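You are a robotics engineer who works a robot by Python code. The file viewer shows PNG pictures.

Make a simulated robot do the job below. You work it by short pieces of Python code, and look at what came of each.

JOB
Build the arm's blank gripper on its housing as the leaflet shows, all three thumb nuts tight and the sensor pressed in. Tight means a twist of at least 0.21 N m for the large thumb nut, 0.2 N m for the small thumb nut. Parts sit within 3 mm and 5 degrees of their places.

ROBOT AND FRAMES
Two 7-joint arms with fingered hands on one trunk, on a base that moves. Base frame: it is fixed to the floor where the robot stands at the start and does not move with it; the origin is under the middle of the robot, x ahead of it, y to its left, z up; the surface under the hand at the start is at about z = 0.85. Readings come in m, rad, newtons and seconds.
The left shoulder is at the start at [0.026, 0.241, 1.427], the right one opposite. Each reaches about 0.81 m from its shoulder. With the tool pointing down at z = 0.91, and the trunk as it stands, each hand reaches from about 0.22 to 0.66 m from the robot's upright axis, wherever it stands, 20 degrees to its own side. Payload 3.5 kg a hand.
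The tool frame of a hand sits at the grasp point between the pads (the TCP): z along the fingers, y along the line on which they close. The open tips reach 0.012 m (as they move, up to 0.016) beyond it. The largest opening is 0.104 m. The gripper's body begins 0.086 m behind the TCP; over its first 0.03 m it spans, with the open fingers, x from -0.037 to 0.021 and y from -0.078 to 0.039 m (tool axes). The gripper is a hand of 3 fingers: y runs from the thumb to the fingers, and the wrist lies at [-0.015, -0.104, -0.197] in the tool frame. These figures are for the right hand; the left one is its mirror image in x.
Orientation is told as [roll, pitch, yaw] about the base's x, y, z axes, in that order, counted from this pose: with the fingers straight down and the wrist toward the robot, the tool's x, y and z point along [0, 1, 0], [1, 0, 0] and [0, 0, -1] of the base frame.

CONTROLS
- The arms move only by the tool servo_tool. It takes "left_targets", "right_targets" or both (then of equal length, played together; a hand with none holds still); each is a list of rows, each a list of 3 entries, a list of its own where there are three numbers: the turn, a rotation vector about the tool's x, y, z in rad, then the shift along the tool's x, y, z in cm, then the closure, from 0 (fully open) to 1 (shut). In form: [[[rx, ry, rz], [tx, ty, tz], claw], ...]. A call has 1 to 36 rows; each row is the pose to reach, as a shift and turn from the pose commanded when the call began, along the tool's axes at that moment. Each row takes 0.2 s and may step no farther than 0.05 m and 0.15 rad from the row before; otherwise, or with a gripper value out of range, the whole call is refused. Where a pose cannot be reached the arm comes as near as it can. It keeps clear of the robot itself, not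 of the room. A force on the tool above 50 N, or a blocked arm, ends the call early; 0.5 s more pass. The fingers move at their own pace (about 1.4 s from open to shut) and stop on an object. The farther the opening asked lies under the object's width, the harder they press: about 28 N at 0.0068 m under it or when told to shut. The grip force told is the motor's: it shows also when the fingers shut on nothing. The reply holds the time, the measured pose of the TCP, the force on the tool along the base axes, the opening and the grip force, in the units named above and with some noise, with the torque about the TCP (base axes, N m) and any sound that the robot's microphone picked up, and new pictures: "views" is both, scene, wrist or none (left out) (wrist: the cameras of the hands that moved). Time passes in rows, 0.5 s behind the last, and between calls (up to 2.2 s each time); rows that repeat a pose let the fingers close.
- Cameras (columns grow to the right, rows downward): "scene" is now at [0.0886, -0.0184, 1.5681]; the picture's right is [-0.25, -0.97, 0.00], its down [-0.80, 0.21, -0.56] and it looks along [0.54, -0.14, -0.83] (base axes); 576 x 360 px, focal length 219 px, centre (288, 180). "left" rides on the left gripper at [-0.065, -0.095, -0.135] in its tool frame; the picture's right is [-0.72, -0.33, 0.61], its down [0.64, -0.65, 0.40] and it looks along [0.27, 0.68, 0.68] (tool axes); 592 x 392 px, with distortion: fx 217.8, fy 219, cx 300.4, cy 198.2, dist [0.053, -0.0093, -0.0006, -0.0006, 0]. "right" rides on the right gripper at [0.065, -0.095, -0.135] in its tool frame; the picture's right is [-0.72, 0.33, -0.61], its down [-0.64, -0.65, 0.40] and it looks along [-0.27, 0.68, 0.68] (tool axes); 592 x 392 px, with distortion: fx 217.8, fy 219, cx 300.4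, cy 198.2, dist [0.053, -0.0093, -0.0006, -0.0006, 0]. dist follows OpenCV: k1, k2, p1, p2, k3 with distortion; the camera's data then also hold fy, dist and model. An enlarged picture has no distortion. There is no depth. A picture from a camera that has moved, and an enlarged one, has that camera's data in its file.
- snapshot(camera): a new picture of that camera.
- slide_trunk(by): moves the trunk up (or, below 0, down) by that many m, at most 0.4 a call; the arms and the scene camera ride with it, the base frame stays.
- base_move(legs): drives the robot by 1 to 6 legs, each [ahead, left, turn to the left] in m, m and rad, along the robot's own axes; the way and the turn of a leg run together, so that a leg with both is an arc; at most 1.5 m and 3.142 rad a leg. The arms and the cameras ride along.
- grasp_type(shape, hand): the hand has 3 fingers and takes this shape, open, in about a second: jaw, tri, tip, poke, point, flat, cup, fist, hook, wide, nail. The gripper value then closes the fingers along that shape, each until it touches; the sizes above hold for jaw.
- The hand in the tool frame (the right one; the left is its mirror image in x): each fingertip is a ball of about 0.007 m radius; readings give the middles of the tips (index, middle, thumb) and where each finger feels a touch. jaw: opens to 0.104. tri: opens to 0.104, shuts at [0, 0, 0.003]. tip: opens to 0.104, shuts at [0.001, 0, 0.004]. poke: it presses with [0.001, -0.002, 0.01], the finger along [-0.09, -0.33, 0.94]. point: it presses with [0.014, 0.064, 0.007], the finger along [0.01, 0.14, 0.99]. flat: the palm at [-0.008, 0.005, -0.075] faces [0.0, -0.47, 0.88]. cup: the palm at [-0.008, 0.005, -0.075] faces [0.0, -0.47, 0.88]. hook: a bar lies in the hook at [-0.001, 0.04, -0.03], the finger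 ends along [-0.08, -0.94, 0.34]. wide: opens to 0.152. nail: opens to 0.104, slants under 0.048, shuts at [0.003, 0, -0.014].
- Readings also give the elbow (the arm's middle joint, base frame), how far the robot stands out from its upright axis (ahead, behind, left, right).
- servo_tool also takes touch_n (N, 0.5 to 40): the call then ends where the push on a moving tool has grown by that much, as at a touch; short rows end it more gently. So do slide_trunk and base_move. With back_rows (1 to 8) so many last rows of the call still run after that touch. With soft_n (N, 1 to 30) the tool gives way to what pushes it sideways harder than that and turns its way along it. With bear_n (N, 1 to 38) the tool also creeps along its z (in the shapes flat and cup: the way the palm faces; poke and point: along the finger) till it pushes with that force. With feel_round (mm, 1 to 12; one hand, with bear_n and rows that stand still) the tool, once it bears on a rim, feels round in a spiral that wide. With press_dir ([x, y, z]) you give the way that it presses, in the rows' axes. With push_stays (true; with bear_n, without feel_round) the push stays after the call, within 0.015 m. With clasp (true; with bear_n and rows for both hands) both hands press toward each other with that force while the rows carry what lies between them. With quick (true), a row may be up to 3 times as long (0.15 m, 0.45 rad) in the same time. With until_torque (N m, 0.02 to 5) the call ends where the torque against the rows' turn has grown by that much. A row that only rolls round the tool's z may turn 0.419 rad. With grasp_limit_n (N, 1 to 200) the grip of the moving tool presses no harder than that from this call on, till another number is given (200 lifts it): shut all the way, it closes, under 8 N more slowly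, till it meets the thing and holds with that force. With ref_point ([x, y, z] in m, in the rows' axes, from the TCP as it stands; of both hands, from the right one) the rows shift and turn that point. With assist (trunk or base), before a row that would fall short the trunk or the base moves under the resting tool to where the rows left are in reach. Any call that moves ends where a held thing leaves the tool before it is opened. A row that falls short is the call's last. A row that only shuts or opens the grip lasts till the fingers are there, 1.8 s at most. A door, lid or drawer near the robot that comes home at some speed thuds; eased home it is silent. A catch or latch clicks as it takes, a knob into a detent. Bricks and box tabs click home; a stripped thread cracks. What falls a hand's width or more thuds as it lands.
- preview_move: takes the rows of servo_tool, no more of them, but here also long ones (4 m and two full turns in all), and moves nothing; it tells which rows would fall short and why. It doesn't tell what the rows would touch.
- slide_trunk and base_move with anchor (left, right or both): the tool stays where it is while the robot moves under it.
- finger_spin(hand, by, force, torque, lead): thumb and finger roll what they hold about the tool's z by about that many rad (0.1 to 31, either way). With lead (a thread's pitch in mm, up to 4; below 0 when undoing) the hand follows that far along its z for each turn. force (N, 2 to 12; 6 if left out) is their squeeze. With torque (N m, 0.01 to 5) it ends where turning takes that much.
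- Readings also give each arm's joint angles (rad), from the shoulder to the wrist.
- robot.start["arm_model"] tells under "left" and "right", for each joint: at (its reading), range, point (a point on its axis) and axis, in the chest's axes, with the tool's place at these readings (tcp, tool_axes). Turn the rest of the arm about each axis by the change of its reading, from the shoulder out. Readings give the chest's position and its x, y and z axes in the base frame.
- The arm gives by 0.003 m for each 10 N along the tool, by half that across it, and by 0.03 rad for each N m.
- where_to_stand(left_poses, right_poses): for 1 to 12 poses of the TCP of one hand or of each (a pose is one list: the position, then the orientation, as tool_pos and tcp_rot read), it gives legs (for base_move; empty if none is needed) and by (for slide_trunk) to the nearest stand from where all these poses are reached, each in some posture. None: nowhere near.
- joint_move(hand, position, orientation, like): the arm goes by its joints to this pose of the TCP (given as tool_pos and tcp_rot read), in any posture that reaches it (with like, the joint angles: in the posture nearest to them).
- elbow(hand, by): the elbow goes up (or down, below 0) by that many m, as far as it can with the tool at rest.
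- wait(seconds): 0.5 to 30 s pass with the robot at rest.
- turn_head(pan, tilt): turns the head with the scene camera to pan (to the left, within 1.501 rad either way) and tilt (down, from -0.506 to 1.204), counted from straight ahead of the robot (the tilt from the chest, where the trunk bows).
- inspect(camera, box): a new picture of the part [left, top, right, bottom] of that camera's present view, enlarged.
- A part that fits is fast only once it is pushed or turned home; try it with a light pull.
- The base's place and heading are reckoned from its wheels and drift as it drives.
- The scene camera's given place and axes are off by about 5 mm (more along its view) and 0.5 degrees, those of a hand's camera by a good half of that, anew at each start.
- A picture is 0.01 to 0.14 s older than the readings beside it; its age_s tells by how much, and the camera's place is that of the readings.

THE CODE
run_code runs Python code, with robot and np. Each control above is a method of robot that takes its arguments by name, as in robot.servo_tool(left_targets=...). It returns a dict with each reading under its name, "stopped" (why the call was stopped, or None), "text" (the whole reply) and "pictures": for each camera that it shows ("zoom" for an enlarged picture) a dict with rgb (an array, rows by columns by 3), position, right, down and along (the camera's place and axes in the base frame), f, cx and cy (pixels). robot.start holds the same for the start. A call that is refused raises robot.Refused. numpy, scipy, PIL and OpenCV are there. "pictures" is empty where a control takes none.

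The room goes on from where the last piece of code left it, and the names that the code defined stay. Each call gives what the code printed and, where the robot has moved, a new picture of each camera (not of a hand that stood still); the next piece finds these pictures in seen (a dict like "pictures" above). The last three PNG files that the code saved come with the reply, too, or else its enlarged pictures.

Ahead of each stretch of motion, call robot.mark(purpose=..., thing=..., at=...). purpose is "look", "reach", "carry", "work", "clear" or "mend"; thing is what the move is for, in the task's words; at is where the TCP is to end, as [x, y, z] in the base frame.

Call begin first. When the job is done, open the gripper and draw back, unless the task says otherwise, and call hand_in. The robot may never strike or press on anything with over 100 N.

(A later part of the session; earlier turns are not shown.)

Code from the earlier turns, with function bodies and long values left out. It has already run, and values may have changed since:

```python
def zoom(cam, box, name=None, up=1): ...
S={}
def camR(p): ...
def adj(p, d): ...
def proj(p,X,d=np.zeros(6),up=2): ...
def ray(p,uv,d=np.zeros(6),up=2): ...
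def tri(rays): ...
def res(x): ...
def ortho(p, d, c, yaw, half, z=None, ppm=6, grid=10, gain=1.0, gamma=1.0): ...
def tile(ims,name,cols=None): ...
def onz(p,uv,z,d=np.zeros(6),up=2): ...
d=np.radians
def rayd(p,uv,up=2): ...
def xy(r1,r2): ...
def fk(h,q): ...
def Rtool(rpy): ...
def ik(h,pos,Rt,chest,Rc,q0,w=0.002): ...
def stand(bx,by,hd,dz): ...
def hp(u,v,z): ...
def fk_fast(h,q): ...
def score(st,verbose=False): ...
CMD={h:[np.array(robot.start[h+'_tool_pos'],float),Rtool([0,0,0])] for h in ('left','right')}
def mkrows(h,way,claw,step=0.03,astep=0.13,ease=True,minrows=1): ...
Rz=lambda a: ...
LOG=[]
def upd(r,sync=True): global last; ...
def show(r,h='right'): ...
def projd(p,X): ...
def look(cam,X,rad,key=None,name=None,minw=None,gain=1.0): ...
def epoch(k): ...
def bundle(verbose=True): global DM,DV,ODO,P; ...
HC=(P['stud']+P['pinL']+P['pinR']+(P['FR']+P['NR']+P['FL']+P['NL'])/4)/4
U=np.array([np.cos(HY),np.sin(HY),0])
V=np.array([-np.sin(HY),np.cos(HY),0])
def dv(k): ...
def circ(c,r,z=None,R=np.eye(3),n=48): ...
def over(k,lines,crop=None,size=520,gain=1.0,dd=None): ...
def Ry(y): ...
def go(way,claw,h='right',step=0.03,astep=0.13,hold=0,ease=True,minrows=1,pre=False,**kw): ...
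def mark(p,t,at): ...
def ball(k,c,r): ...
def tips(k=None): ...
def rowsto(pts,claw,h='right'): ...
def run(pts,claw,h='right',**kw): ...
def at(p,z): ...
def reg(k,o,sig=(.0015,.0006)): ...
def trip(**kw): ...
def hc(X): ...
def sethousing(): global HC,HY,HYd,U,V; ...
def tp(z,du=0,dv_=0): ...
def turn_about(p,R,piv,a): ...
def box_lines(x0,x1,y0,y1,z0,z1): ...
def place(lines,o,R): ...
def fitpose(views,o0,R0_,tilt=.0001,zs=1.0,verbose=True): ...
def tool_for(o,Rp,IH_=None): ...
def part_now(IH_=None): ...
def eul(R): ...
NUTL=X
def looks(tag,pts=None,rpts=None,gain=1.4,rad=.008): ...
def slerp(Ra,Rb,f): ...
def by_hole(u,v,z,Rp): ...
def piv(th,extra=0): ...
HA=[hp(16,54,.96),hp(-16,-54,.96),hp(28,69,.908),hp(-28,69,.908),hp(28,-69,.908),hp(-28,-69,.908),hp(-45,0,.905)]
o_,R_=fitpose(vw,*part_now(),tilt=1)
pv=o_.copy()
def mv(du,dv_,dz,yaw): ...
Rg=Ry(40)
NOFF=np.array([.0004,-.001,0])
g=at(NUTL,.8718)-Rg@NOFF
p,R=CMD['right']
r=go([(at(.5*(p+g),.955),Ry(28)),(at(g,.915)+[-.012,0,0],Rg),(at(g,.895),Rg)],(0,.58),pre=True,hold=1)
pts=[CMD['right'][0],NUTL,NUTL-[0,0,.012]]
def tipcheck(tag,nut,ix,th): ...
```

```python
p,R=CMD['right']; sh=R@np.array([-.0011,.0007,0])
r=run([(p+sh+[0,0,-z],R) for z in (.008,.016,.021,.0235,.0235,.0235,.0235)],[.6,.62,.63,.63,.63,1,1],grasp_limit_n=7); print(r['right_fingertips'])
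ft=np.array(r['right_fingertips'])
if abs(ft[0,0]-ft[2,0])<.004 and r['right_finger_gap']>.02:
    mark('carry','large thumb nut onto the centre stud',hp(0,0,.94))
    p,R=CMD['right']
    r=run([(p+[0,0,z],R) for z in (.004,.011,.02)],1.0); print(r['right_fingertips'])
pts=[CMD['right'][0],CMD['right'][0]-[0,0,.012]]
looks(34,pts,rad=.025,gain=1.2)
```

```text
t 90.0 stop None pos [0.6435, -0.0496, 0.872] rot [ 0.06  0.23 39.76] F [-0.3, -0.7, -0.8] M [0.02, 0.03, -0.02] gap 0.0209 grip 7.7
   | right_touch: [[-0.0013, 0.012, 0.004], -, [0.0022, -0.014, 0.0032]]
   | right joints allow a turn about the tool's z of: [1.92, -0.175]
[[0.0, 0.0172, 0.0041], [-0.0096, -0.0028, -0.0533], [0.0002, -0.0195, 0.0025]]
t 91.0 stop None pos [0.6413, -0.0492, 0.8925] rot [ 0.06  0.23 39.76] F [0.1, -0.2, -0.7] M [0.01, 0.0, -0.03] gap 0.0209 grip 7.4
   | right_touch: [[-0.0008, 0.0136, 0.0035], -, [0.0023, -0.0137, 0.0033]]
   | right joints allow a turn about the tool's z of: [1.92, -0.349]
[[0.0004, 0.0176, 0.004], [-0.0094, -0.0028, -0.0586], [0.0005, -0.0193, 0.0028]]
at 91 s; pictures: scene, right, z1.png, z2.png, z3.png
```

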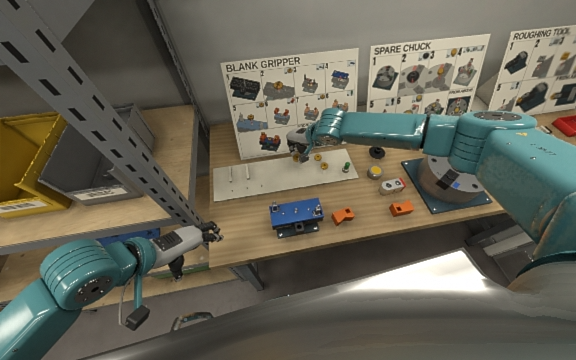

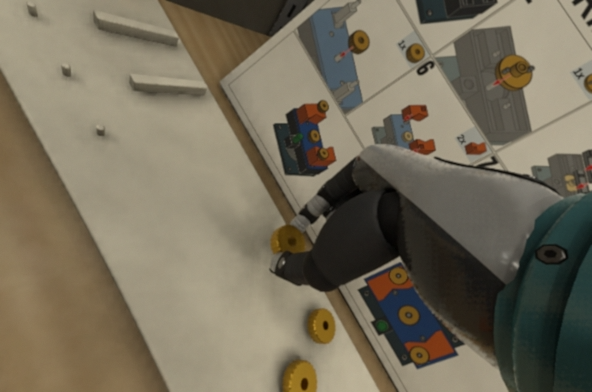

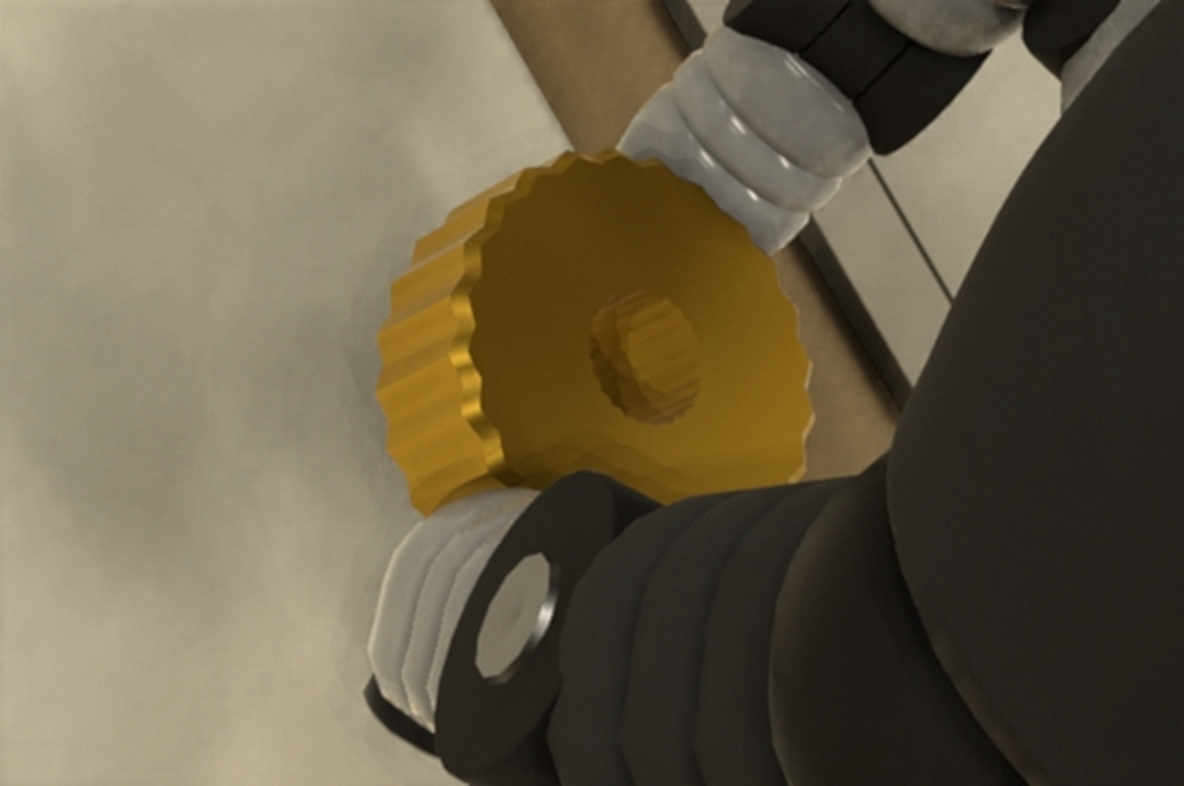

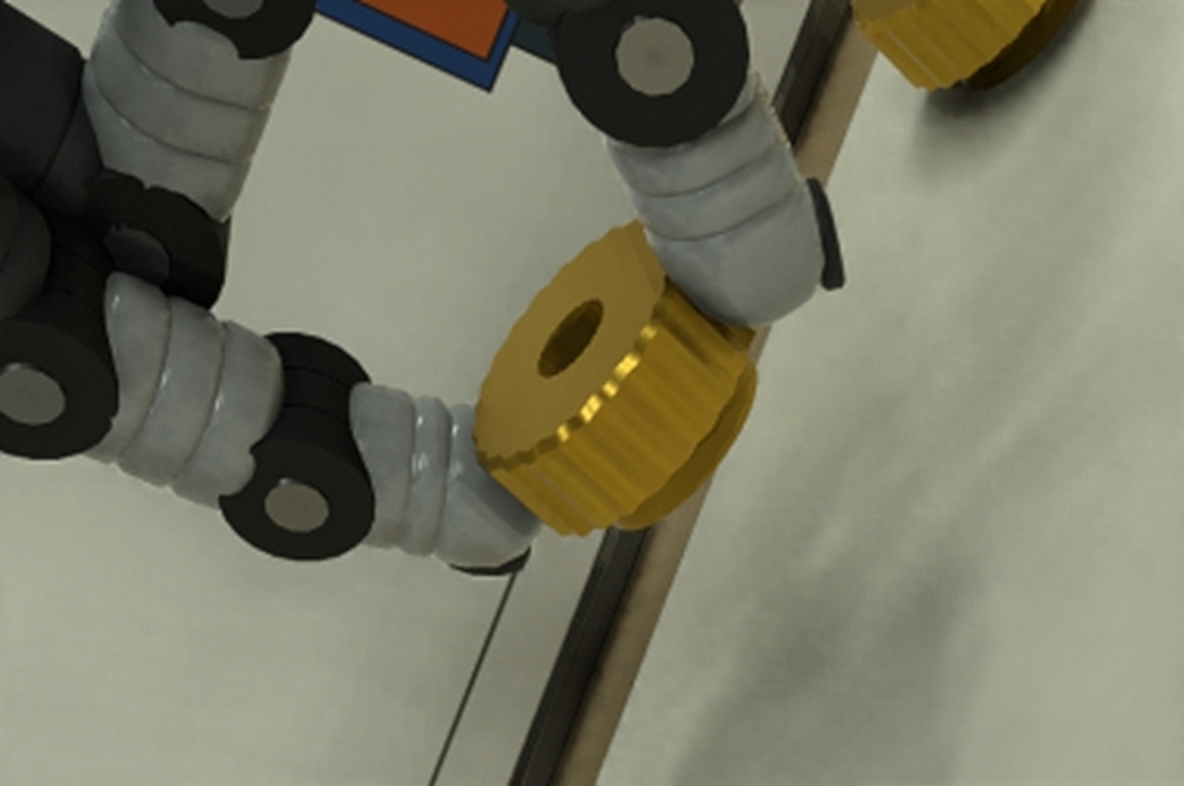

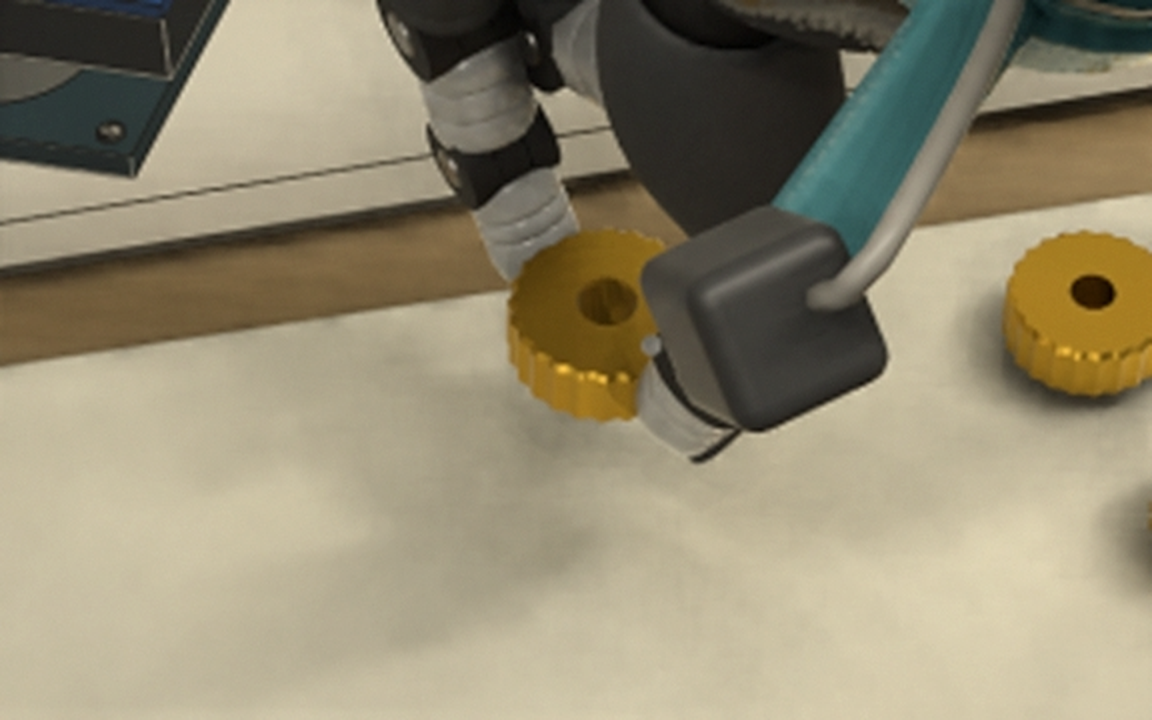

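```python
p,R=CMD['right']; N,e=trip(S34_a=(608,301),L34_a=(570,338)); print(e,R.T@(N-p)*1000, R.T@(onz(S['R34_a'],(645,357),N[2],dv('R34_a'))-p)*1000)
NIH=np.array([0,-.0008,0]); Rg=Ry(40); g=at(HC,.9455)-Rg@NIH
r=go([(p+[-.02,0,.035],R),(at(g,.955)+U*.07,Rg),(at(g,.953)+U*.012,Rg),(g,Rg)],1.0,pre=True,hold=1,step=.026); print(g,r['right_fingertips'],r['right_joint angles'])
pts=[hp(0,0,.95),hp(0,38,.915),hp(0,-38,.915),hp(-45,0,.905),hp(16,54,.96)]
looks(35,pts,rad=.008,gain=1.3)
```

```text
[0.9, 1.4] [ 0.5825 -1.9293  0.2105] [ 1.0341 -1.1601  0.2078]
t 93.6 stop None pos [0.4333, -0.0513, 0.944] rot [ 0.   -0.06 40.28] F [0.2, 0.2, -0.5] M [-0.03, -0.06, -0.02] gap 0.022 grip 6.9
   | right_touch: [[-0.0014, 0.0131, 0.0038], -, [0.0009, -0.0136, 0.0031]]
   | right joints allow a turn about the tool's z of: [0.873, -4.189]
[ 0.4331 -0.0509  0.9455] [[0.0004, 0.0176, 0.004], [-0.0094, -0.0028, -0.0586], [-0.0006, -0.019, 0.0028]] [0.951, 0.777, -1.555, 2.299, 0.304, -1.288, 1.213]
at 94 s; pictures: scene, right, z1.png, z2.png, z3.png
```

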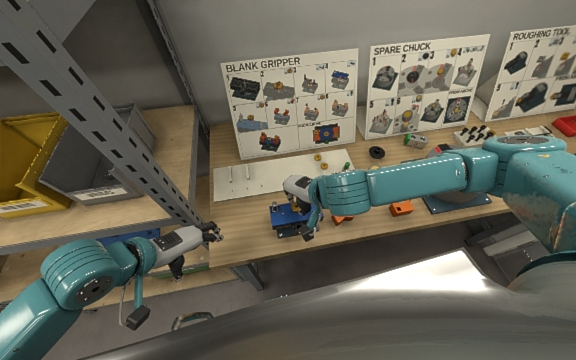

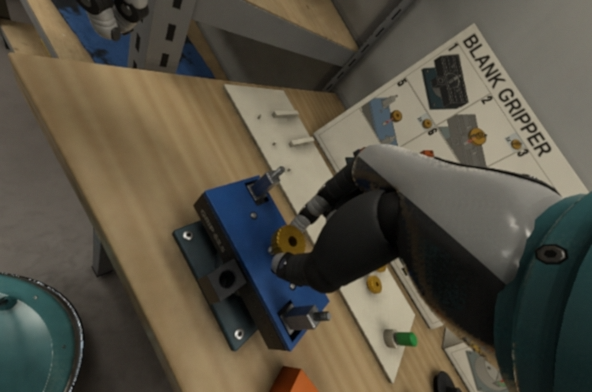

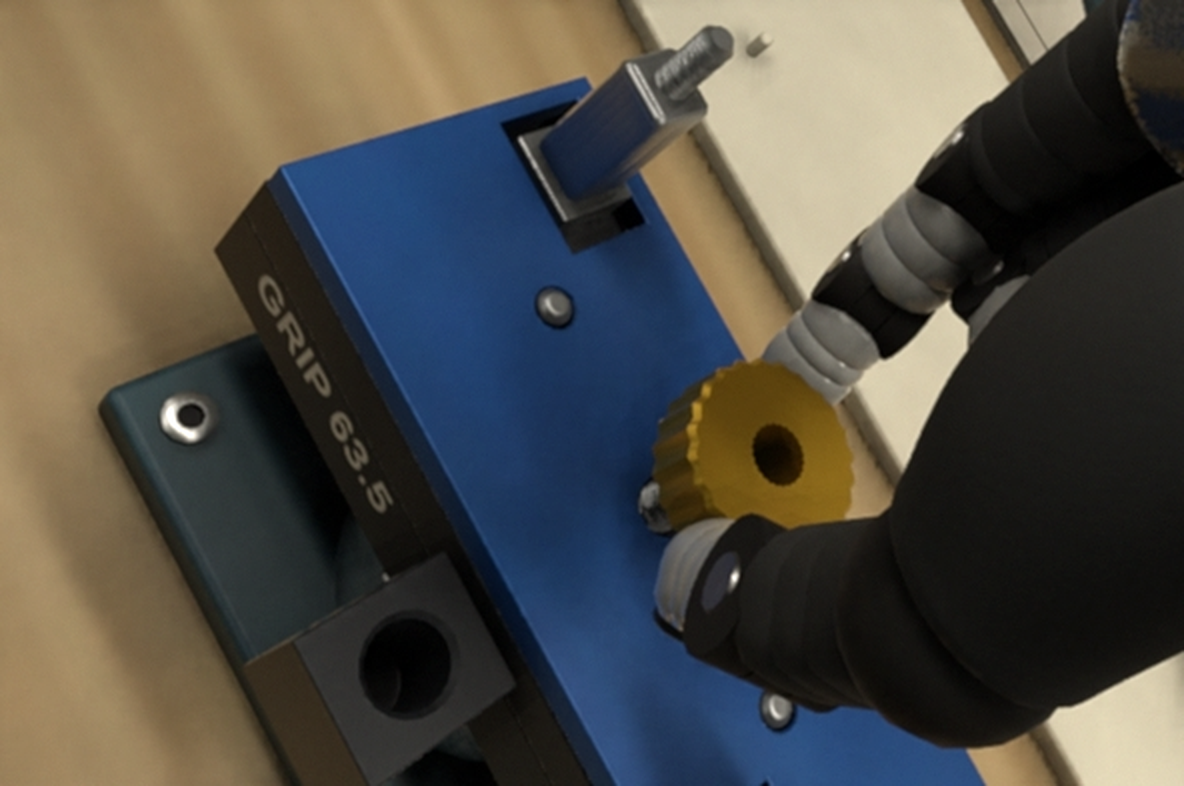

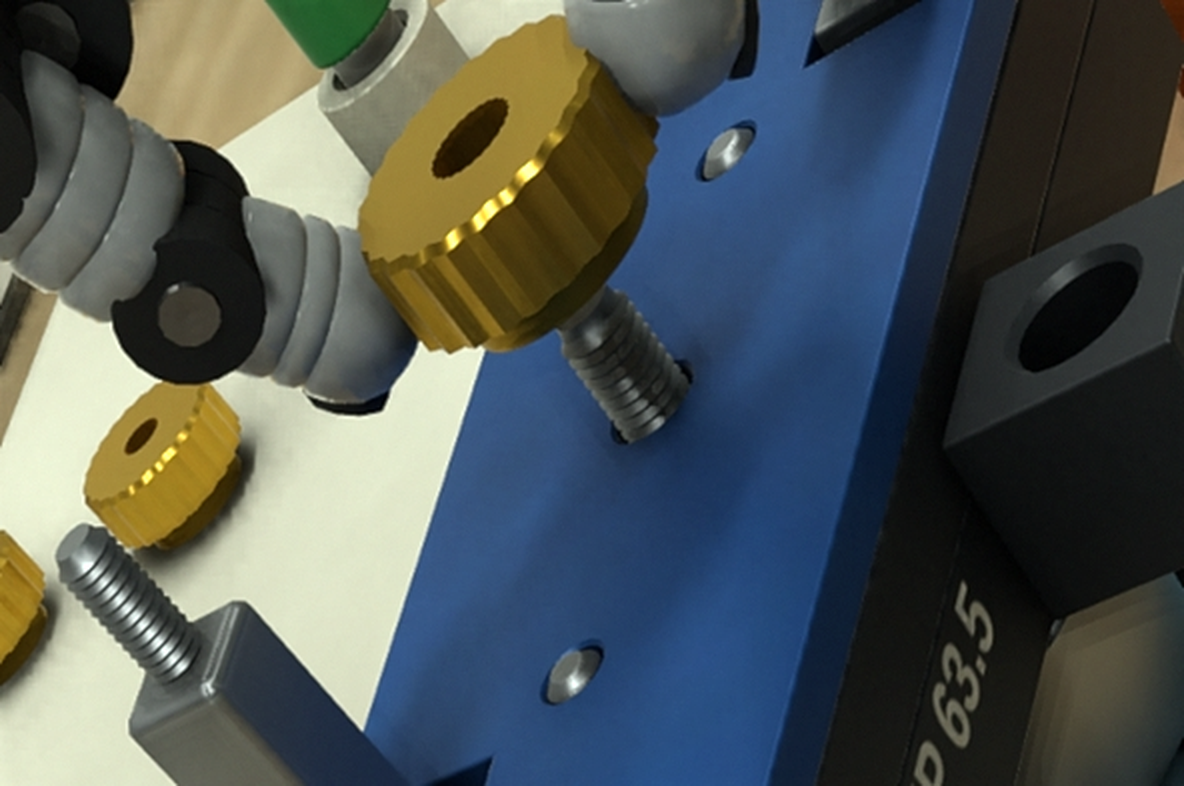

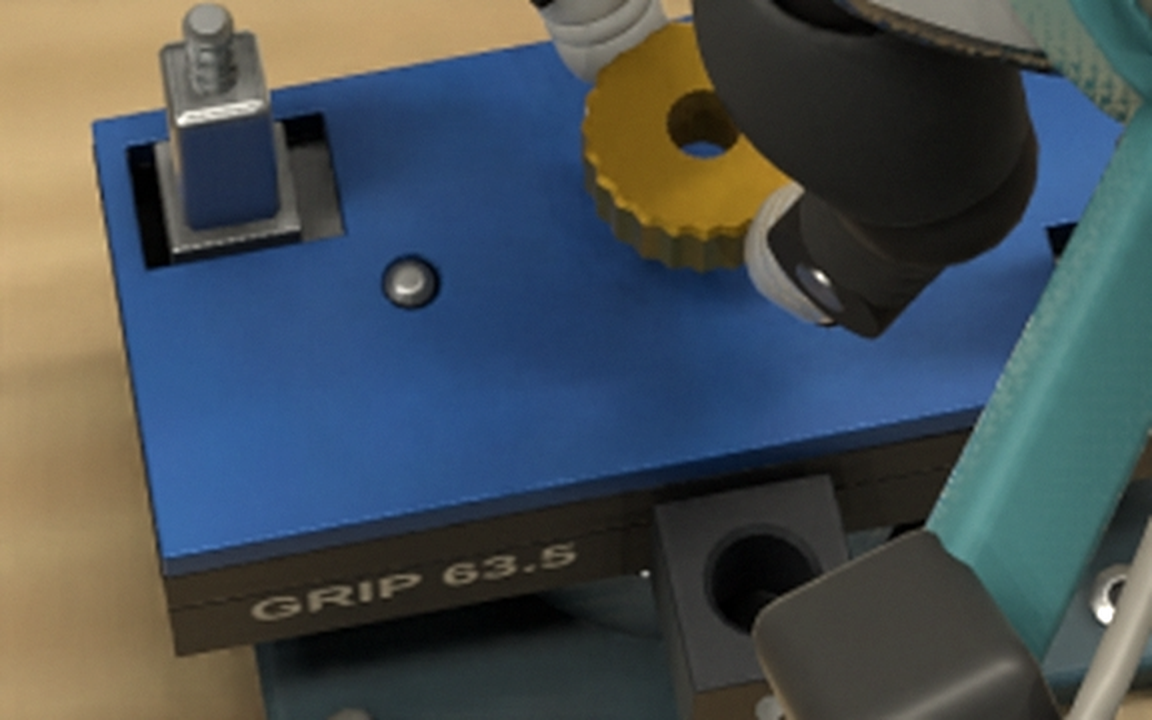

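```python
reg('R35_a',dict(pinL=(556,306),pinR=(777,711),sock=(409,664),scrL=(191,415),PL=(718,43),NL=(264,184)),sig=(.003,.002))
reg('L35_a',dict(pinL=(566,672),pinR=(720,148),sock=(1074,307),PL=(76,543),nutB=(140,435)))
reg('S35_a',dict(pinL=(410,280),PL=(209,20),NL=(164,577),sock=(762,581)))
N,e=trip(R35_a=(778,454),L35_a=(470,138),S35_a=(704,123)); print(hc(N),e)
L=[circ(N,4.1),circ(N,14,N[2]-.0003),circ(N,14.2,N[2]-.0103),circ(N,10.5,N[2]-.0144),circ(HC,4,.925),circ(HC,4,.9145)]
tile([over(k,L,size=500,gain=1.3) for k in ['R35_a','L35_a','S35_a']],'z3.png')
```

```text
R35_a e [ 0.0003 -0.0021 -0.0013  0.0003  0.0003  0.0001] res [1.8 3.3 0.7 1.3 2.6 1.2]
L35_a e [ 0.0007  0.0007 -0.0002  0.      0.0001  0.0001] res [3.8 3.4 3.7 2.9 0.3]
S35_a e [-0.0001 -0.     -0.0006  0.     -0.     -0.0001] res [1.2 0.4 1.3 2.9]
[ -0.6   -0.21 945.08] [1.8, 2.5, 0.3]
at 94 s; pictures: z3.png
```

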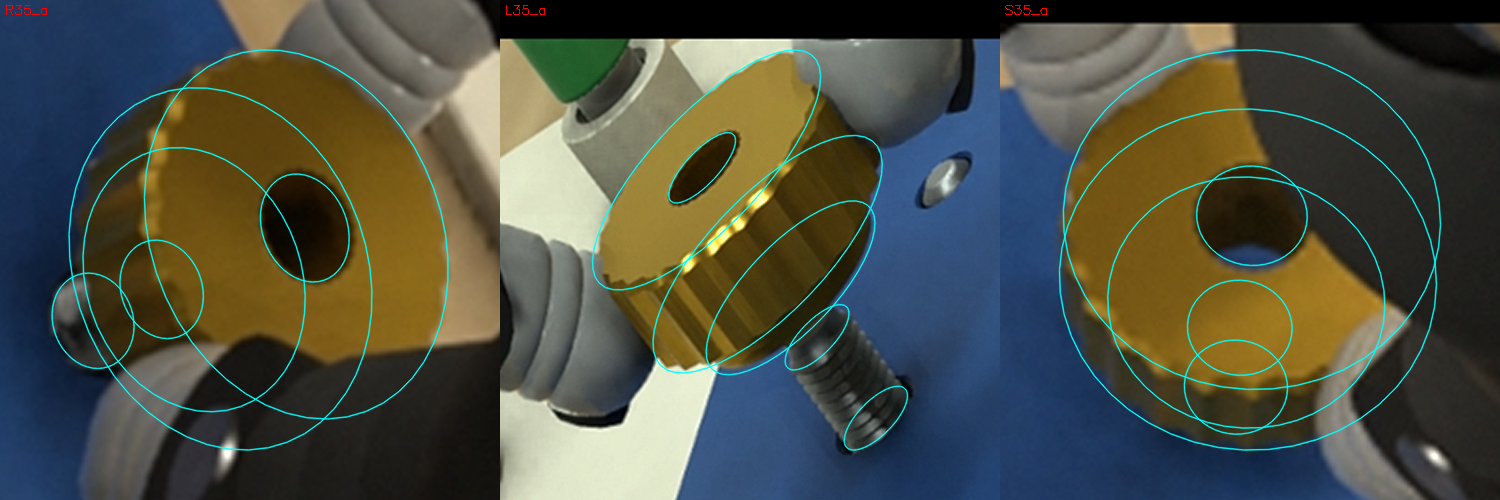

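```python
p,R=CMD['right']; sh=U*.0006+V*.0002
r=run([(p+sh+[0,0,-z/1000],R) for z in (1.5,3,4.2,5.2,6.1,7,7.8,8.6,9.4,10.2)],1.0,touch_n=2.5); print(r['right_fingertips'],hc(CMD['right'][0])-hc(p))
pts=[hp(0,0,.945),hp(0,38,.915),hp(0,-38,.915),hp(-45,0,.905),hp(16,54,.96)]
look('left',[hp(0,0,.945),hp(0,0,.914)],.025,'L36_a','z2.png',gain=1.4); look('right',pts,.008,'R36_a','z1.png',gain=1.3);
```

```text
t 95.8 stop None pos [0.4363, -0.0518, 0.9355] rot [ 0.   -0.06 40.28] F [-0.7, -0.3, -1.0] M [-0.01, 0.02, -0.01] gap 0.0212 grip 7.5
   | right_touch: [[-0.001, 0.0129, 0.004], -, [0.0008, -0.0141, 0.003]]
   | right joints allow a turn about the tool's z of: [0.873, -1.047]
[[0.0004, 0.0176, 0.004], [-0.0094, -0.0028, -0.0586], [-0.0001, -0.0185, 0.0032]] [ 2.8  -1.19 -8.5 ]
at 96 s; pictures: scene, right, z2.png, z1.png
```

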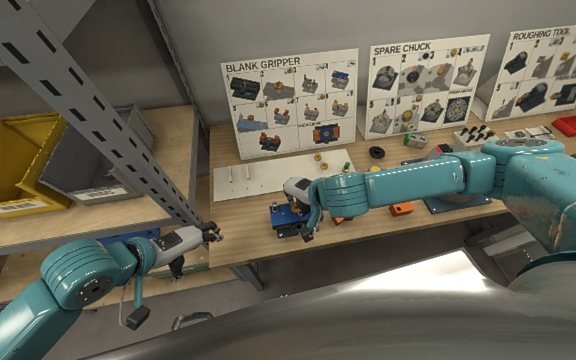

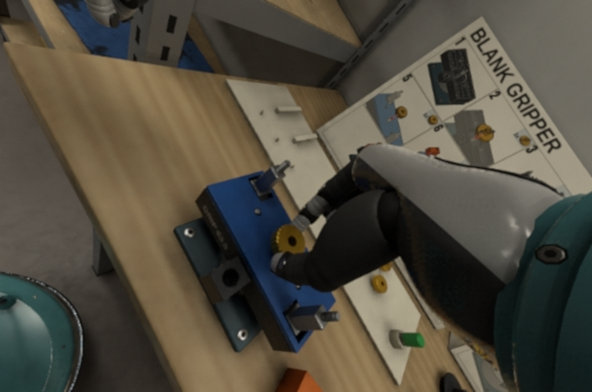

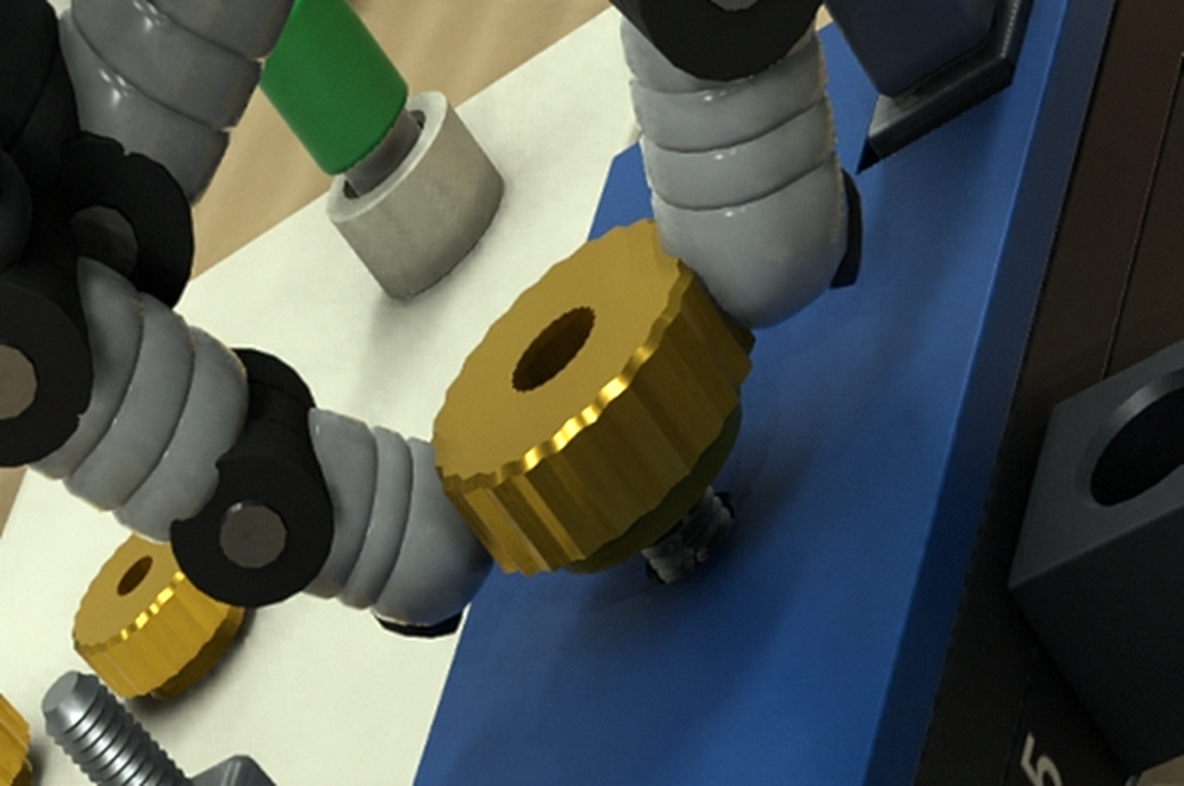

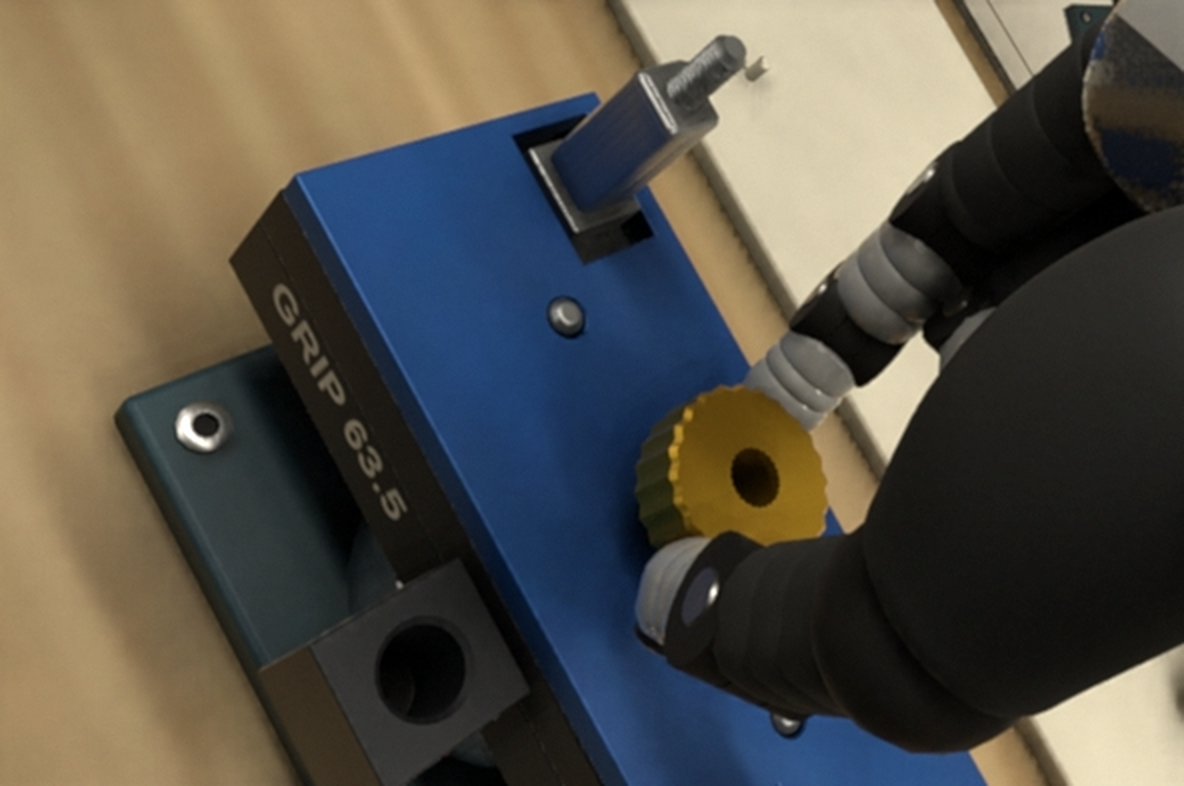

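```python
DV['L36']=DV['L35']
def nut_on_axis(k,uv,axis):
    c,v=ray(S[k],uv,dv(k)); t=((axis-c)[:2]@v[:2])/(v[:2]@v[:2]); return c+t*v
print(hc(nut_on_axis('L36_a',(553,349),HC)))
p,R=CMD['right']
r=run([(p+[0,0,-z/1000],R) for z in (.8,1.6,2.3,3,3.7,4.4,5.1,5.8)],1.0,touch_n=2.5); print(r['right_fingertips'],hc(CMD['right'][0])-hc(p))
look('left',[hp(0,0,.945),hp(0,0,.914)],.025,'L37_a','z2.png',gain=1.4); DV['L37']=DV['L35']
```

```text
[ -0.07  -0.05 935.45]
t 97.3 stop stopped in row 5 (right hand): the force on the tool changed by as much as was asked; the commanded pose now lies on the row's line, as far along as the tool got pos [0.435, -0.0507, 0.9332] rot [ 0.   -0.06 40.28] F [-0.5, -0.5, 0.0] M [0.01, 0.0, 0.03] gap 0.0213 grip 7.2
   | right_touch: [[-0.0012, 0.0134, 0.004], -, [0.0011, -0.0142, 0.0037]]
   | right joints allow a turn about the tool's z of: [0.873, -1.047]
   | stopped in row 5 (right hand): the force on the tool changed by as much as was asked; the commanded pose now lies on the row's line, as far along as the tool got
[[0.0004, 0.0176, 0.004], [-0.0094, -0.0028, -0.0586], [-0.0001, -0.0185, 0.0032]] [-1.    1.37 -2.3 ]
at 97 s; pictures: scene, z2.png
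```

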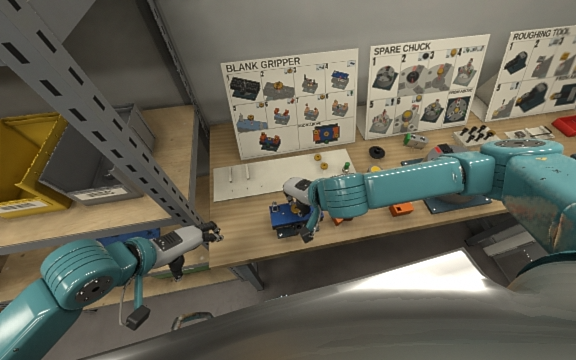

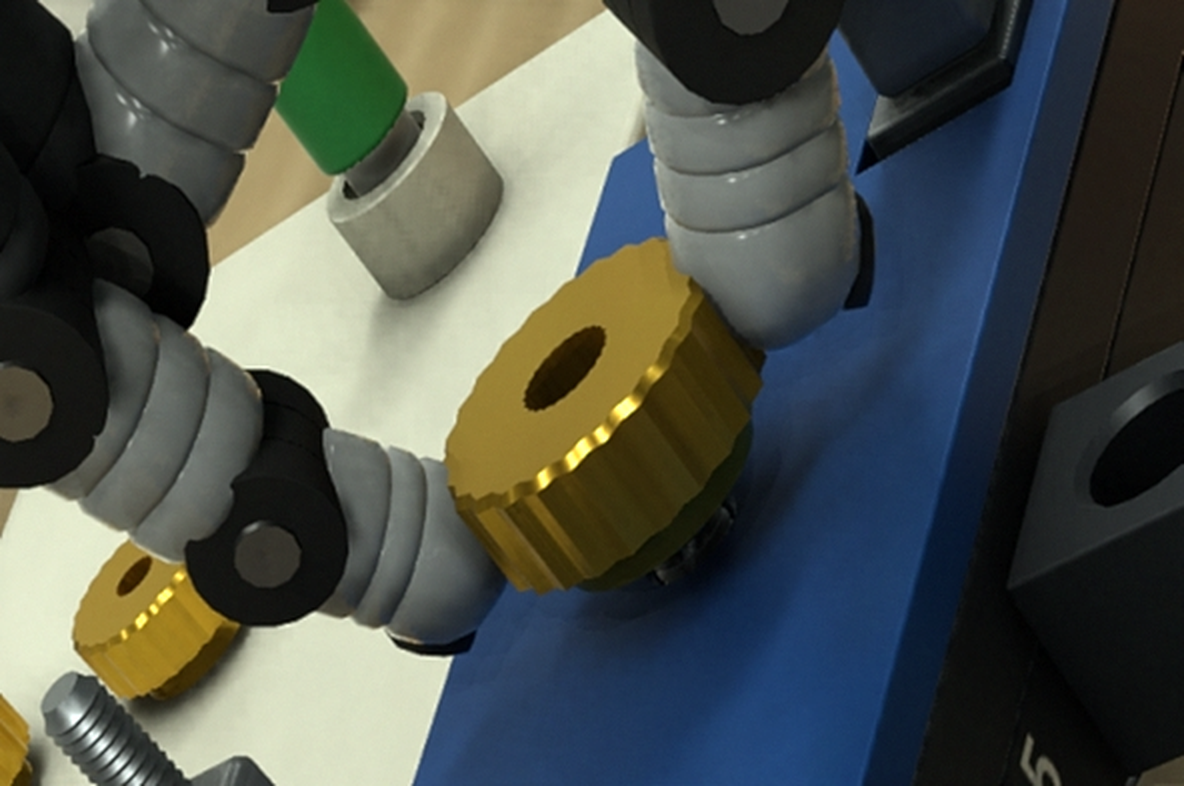

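```python
print(hc(nut_on_axis('L37_a',(565,368),HC)))
mark('work','large thumb nut, screw down and tighten',hp(0,0,.928))
r=upd(robot.finger_spin(hand='right',by=12.5,force=6,torque=0.25,lead=1.25)); show(r); print(r['right_fingertips']); print([k for k in r if k not in robot.start])
look('left',[hp(0,0,.945),hp(0,0,.914)],.025,'L38_a','z2.png',gain=1.4); DV['L38']=DV['L35']; look('right',pts,.008,'R38_a','z1.png',gain=1.3);
```

```text
[  0.05   0.04 933.56]
t 135.3 stop None pos [0.4352, -0.0518, 0.9288] rot [ 0.   -0.06 40.28] F [-0.5, -0.2, 0.3] M [0.0, 0.0, 0.02] gap 0.0273 grip 0.1
   | fingers rolled: 12.514
   | strokes: 19
[[0.0067, 0.0217, 0.0043], [-0.0088, -0.0031, -0.0515], [-0.0062, -0.0219, 0.0031]]
['fingers rolled', 'strokes']
at 135 s; pictures: scene, right, z2.png, z1.png
```

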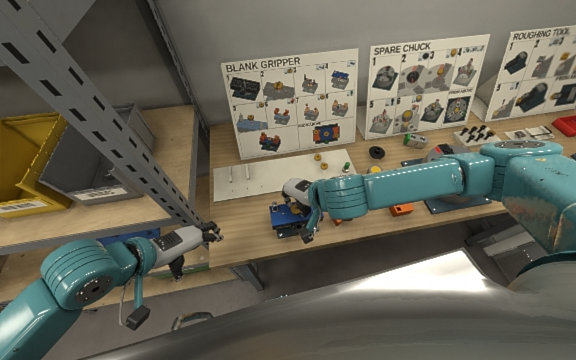

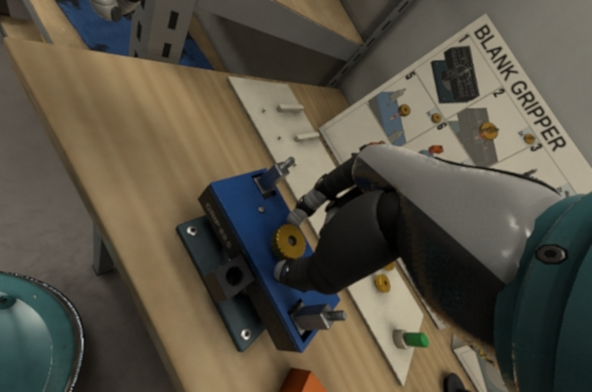

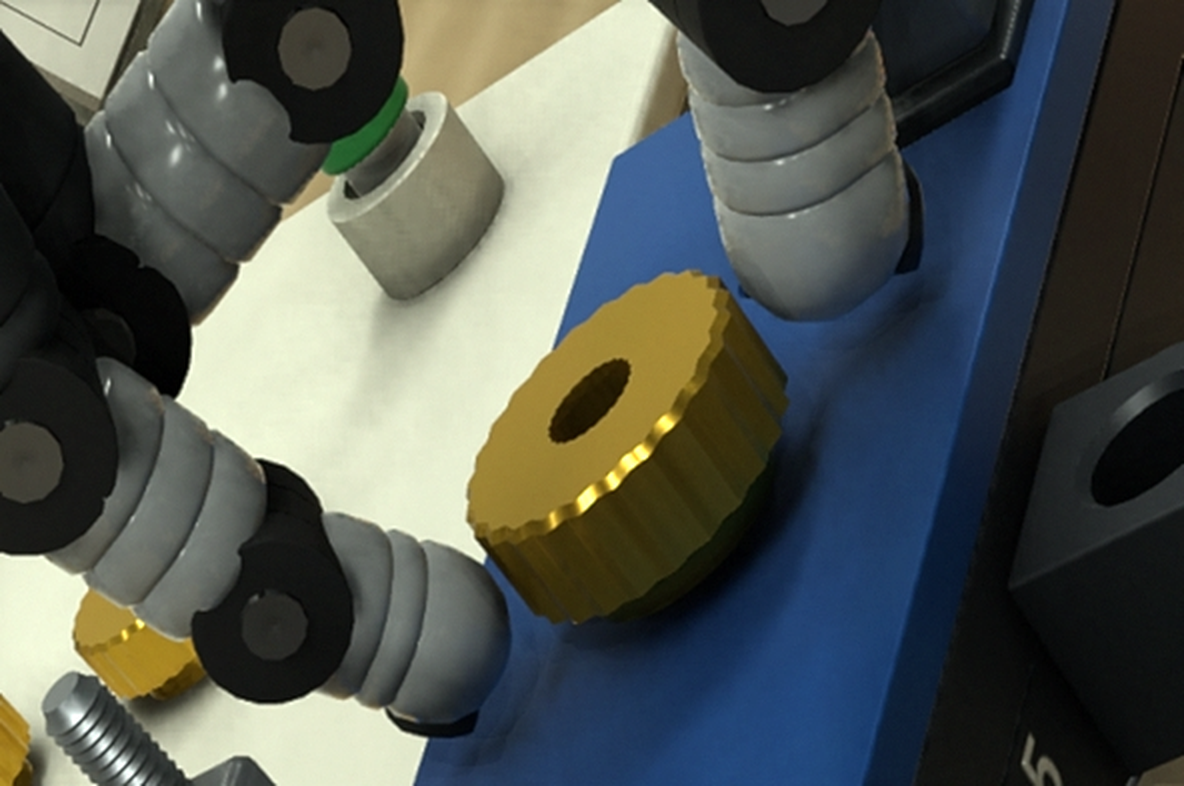

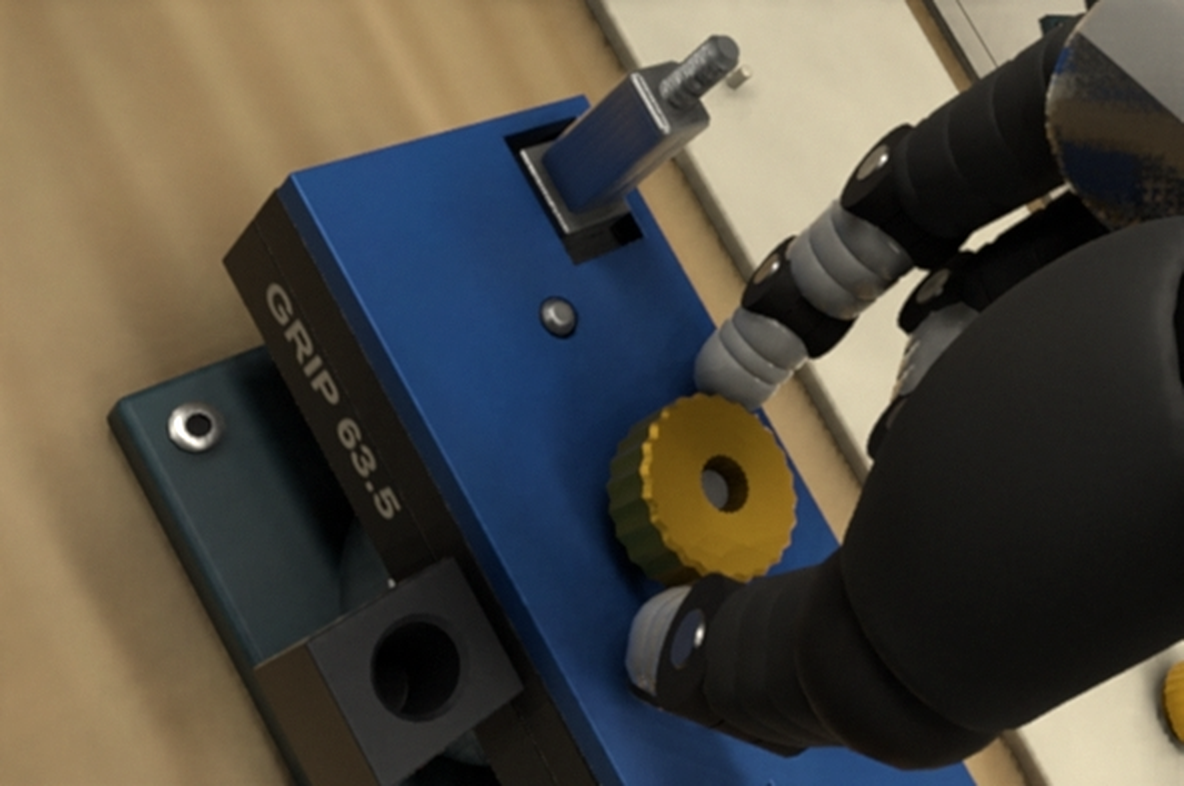

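```python
print(hc(nut_on_axis('L38_a',(590,400),HC)))
r=upd(robot.finger_spin(hand='right',by=18,force=7,torque=0.30,lead=0.3)); show(r); print(r['right_fingertips']); print({k:r[k] for k in r if k not in robot.start})
look('left',[hp(0,0,.945),hp(0,0,.914)],.025,'L39_a','z2.png',gain=1.4); DV['L39']=DV['L35']; look('right',pts,.008,'R39_a','z1.png',gain=1.3);
```

```text
[ -0.06  -0.04 930.08]
t 204.6 stop None pos [0.4367, -0.0555, 0.9266] rot [-0.4  -0.11 10.77] F [1.0, -0.2, -0.1] M [0.03, 0.02, -0.01] gap 0.0335 grip 0.1
   | right_touch: [-, -, [0.0034, -0.0275, 0.0116]]
   | fingers rolled: 11.449
   | strokes: 16
[[-0.0008, 0.0206, 0.0033], [-0.0089, -0.0019, -0.0586], [-0.0013, -0.0238, 0.0026]]
{'left_mean force': [-0.17, -0.16, 0.03], 'right_mean force': [0.29, -1.71, 1.82], 'right_touch': [None, None, [0.0034, -0.0275, 0.0116]], 'fingers rolled': 11.449, 'strokes': 16}
at 205 s; pictures: scene, right, z2.png, z1.png
```

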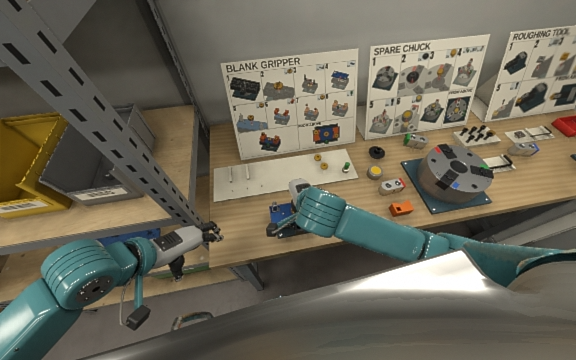

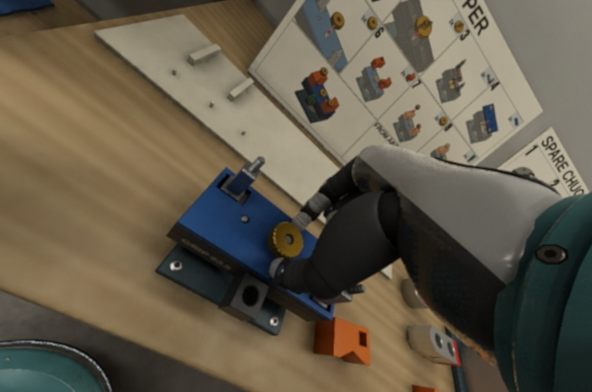

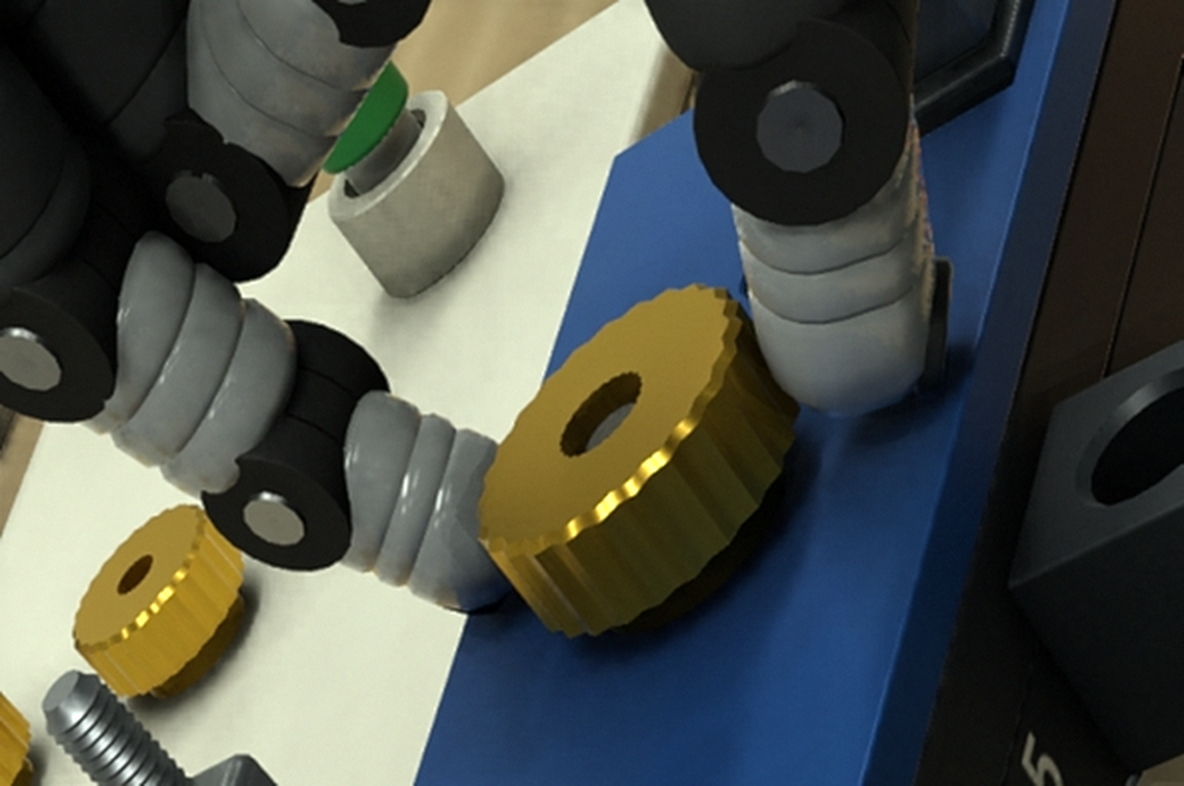

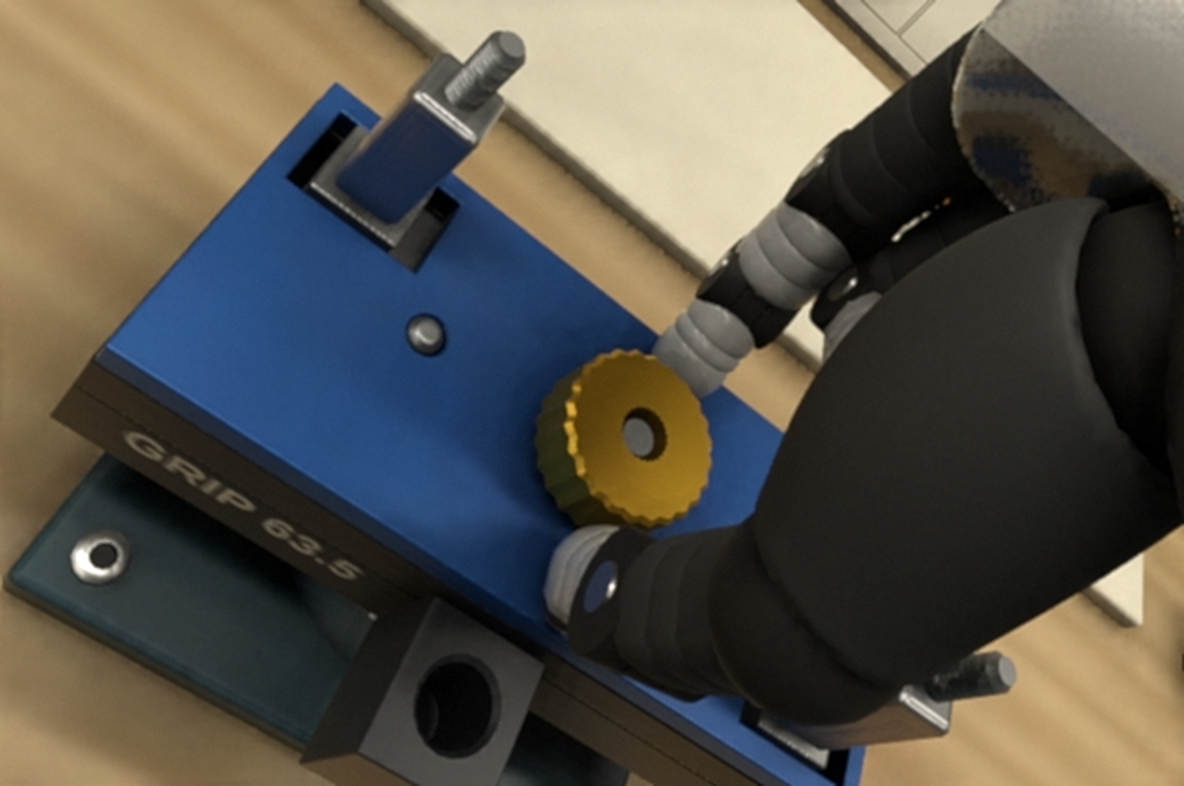

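```python
print(r['text']); print(r['stopped']); print(hc(nut_on_axis('L39_a',(601,414),HC)))
print(LOG[-2]['text'][-600:])
```

```text
t: 204.6
left_tool_pos: [0.3016, 0.1694, 0.9347]
left_tcp_rot: [-0.001, 0.001, -0.613]
left_force: [-0.1, 0.0, 0.5]
left_mean force: [-0.17, -0.16, 0.03]
left_moment: [-0.01, -0.03, -0.01]
left_finger_gap: 0.1037
left_gripper_force: 0.0
left_shape: jaw
left_fingertips: [[-0.0055, 0.0574, 0.0035], [0.0111, 0.0588, 0.0044], [-0.0005, -0.0595, 0.0018]]
left_joint angles: [0.002, 0.813, -0.538, 2.396, 0.653, -1.147, 0.005]
left_elbow: [-0.0124, 0.3866, 1.0959]
right_tool_pos: [0.4367, -0.0555, 0.9266]
right_tcp_rot: [-0.007, -0.002, 0.188]
right_force: [1.0, -0.2, -0.1]
right_mean force: [0.29, -1.71, 1.82]
right_moment: [0.03, 0.02, -0.01]
right_finger_gap: 0.0335
right_gripper_force: 0.1
right_shape: tip
right_fingertips: [[-0.0008, 0.0206, 0.0033], [-0.0089, -0.0019, -0.0586], [-0.0013, -0.0238, 0.0026]]
right_touch: [-, -, [0.0034, -0.0275, 0.0116]]
right_joint angles: [0.278, 0.417, -0.935, 2.222, -0.154, -1.703, 1.065]
right_elbow: [0.286, -0.3482, 1.0371]
trunk travel left (down, up): [-0.408, 0.346]
robot x, y, heading: [0.0708, -0.0597, 0.299]
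stands out: [0.399, 0.24, 0.523, 0.412]
chest position: [0.0887, -0.0518, 1.3152]
chest axes: [[0.9545, 0.2926, -0.0574], [-0.2931, 0.9561, 0.0], [0.0549, 0.0168, 0.9983]]
head pan, tilt: [-0.255, 0.981]
fingers rolled: 11.449
strokes: 16
None
[ -0.05  -0.03 928.53]
er_gap: 0.0273
right_gripper_force: 0.1
right_shape: tip
right_fingertips: [[0.0067, 0.0217, 0.0043], [-0.0088, -0.0031, -0.0515], [-0.0062, -0.0219, 0.0031]]
right_joint angles: [0.922, 0.771, -1.564, 2.262, 0.271, -1.255, 1.213]
right_elbow: [0.4069, -0.4062, 1.1579]
trunk travel left (down, up): [-0.407, 0.347]
robot x, y, heading: [0.0708, -0.0597, 0.299]
stands out: [0.398, 0.24, 0.523, 0.491]
chest position: [0.0899, -0.0512, 1.3134]
chest axes: [[0.9545, 0.2926, -0.0578], [-0.2931, 0.9561, 0.0], [0.0552, 0.0169, 0.9983]]
head pan, tilt: [-0.255, 0.981]
fingers rolled: 12.514
strokes: 19
at 205 s; pictures: none, as the robot has not moved
```

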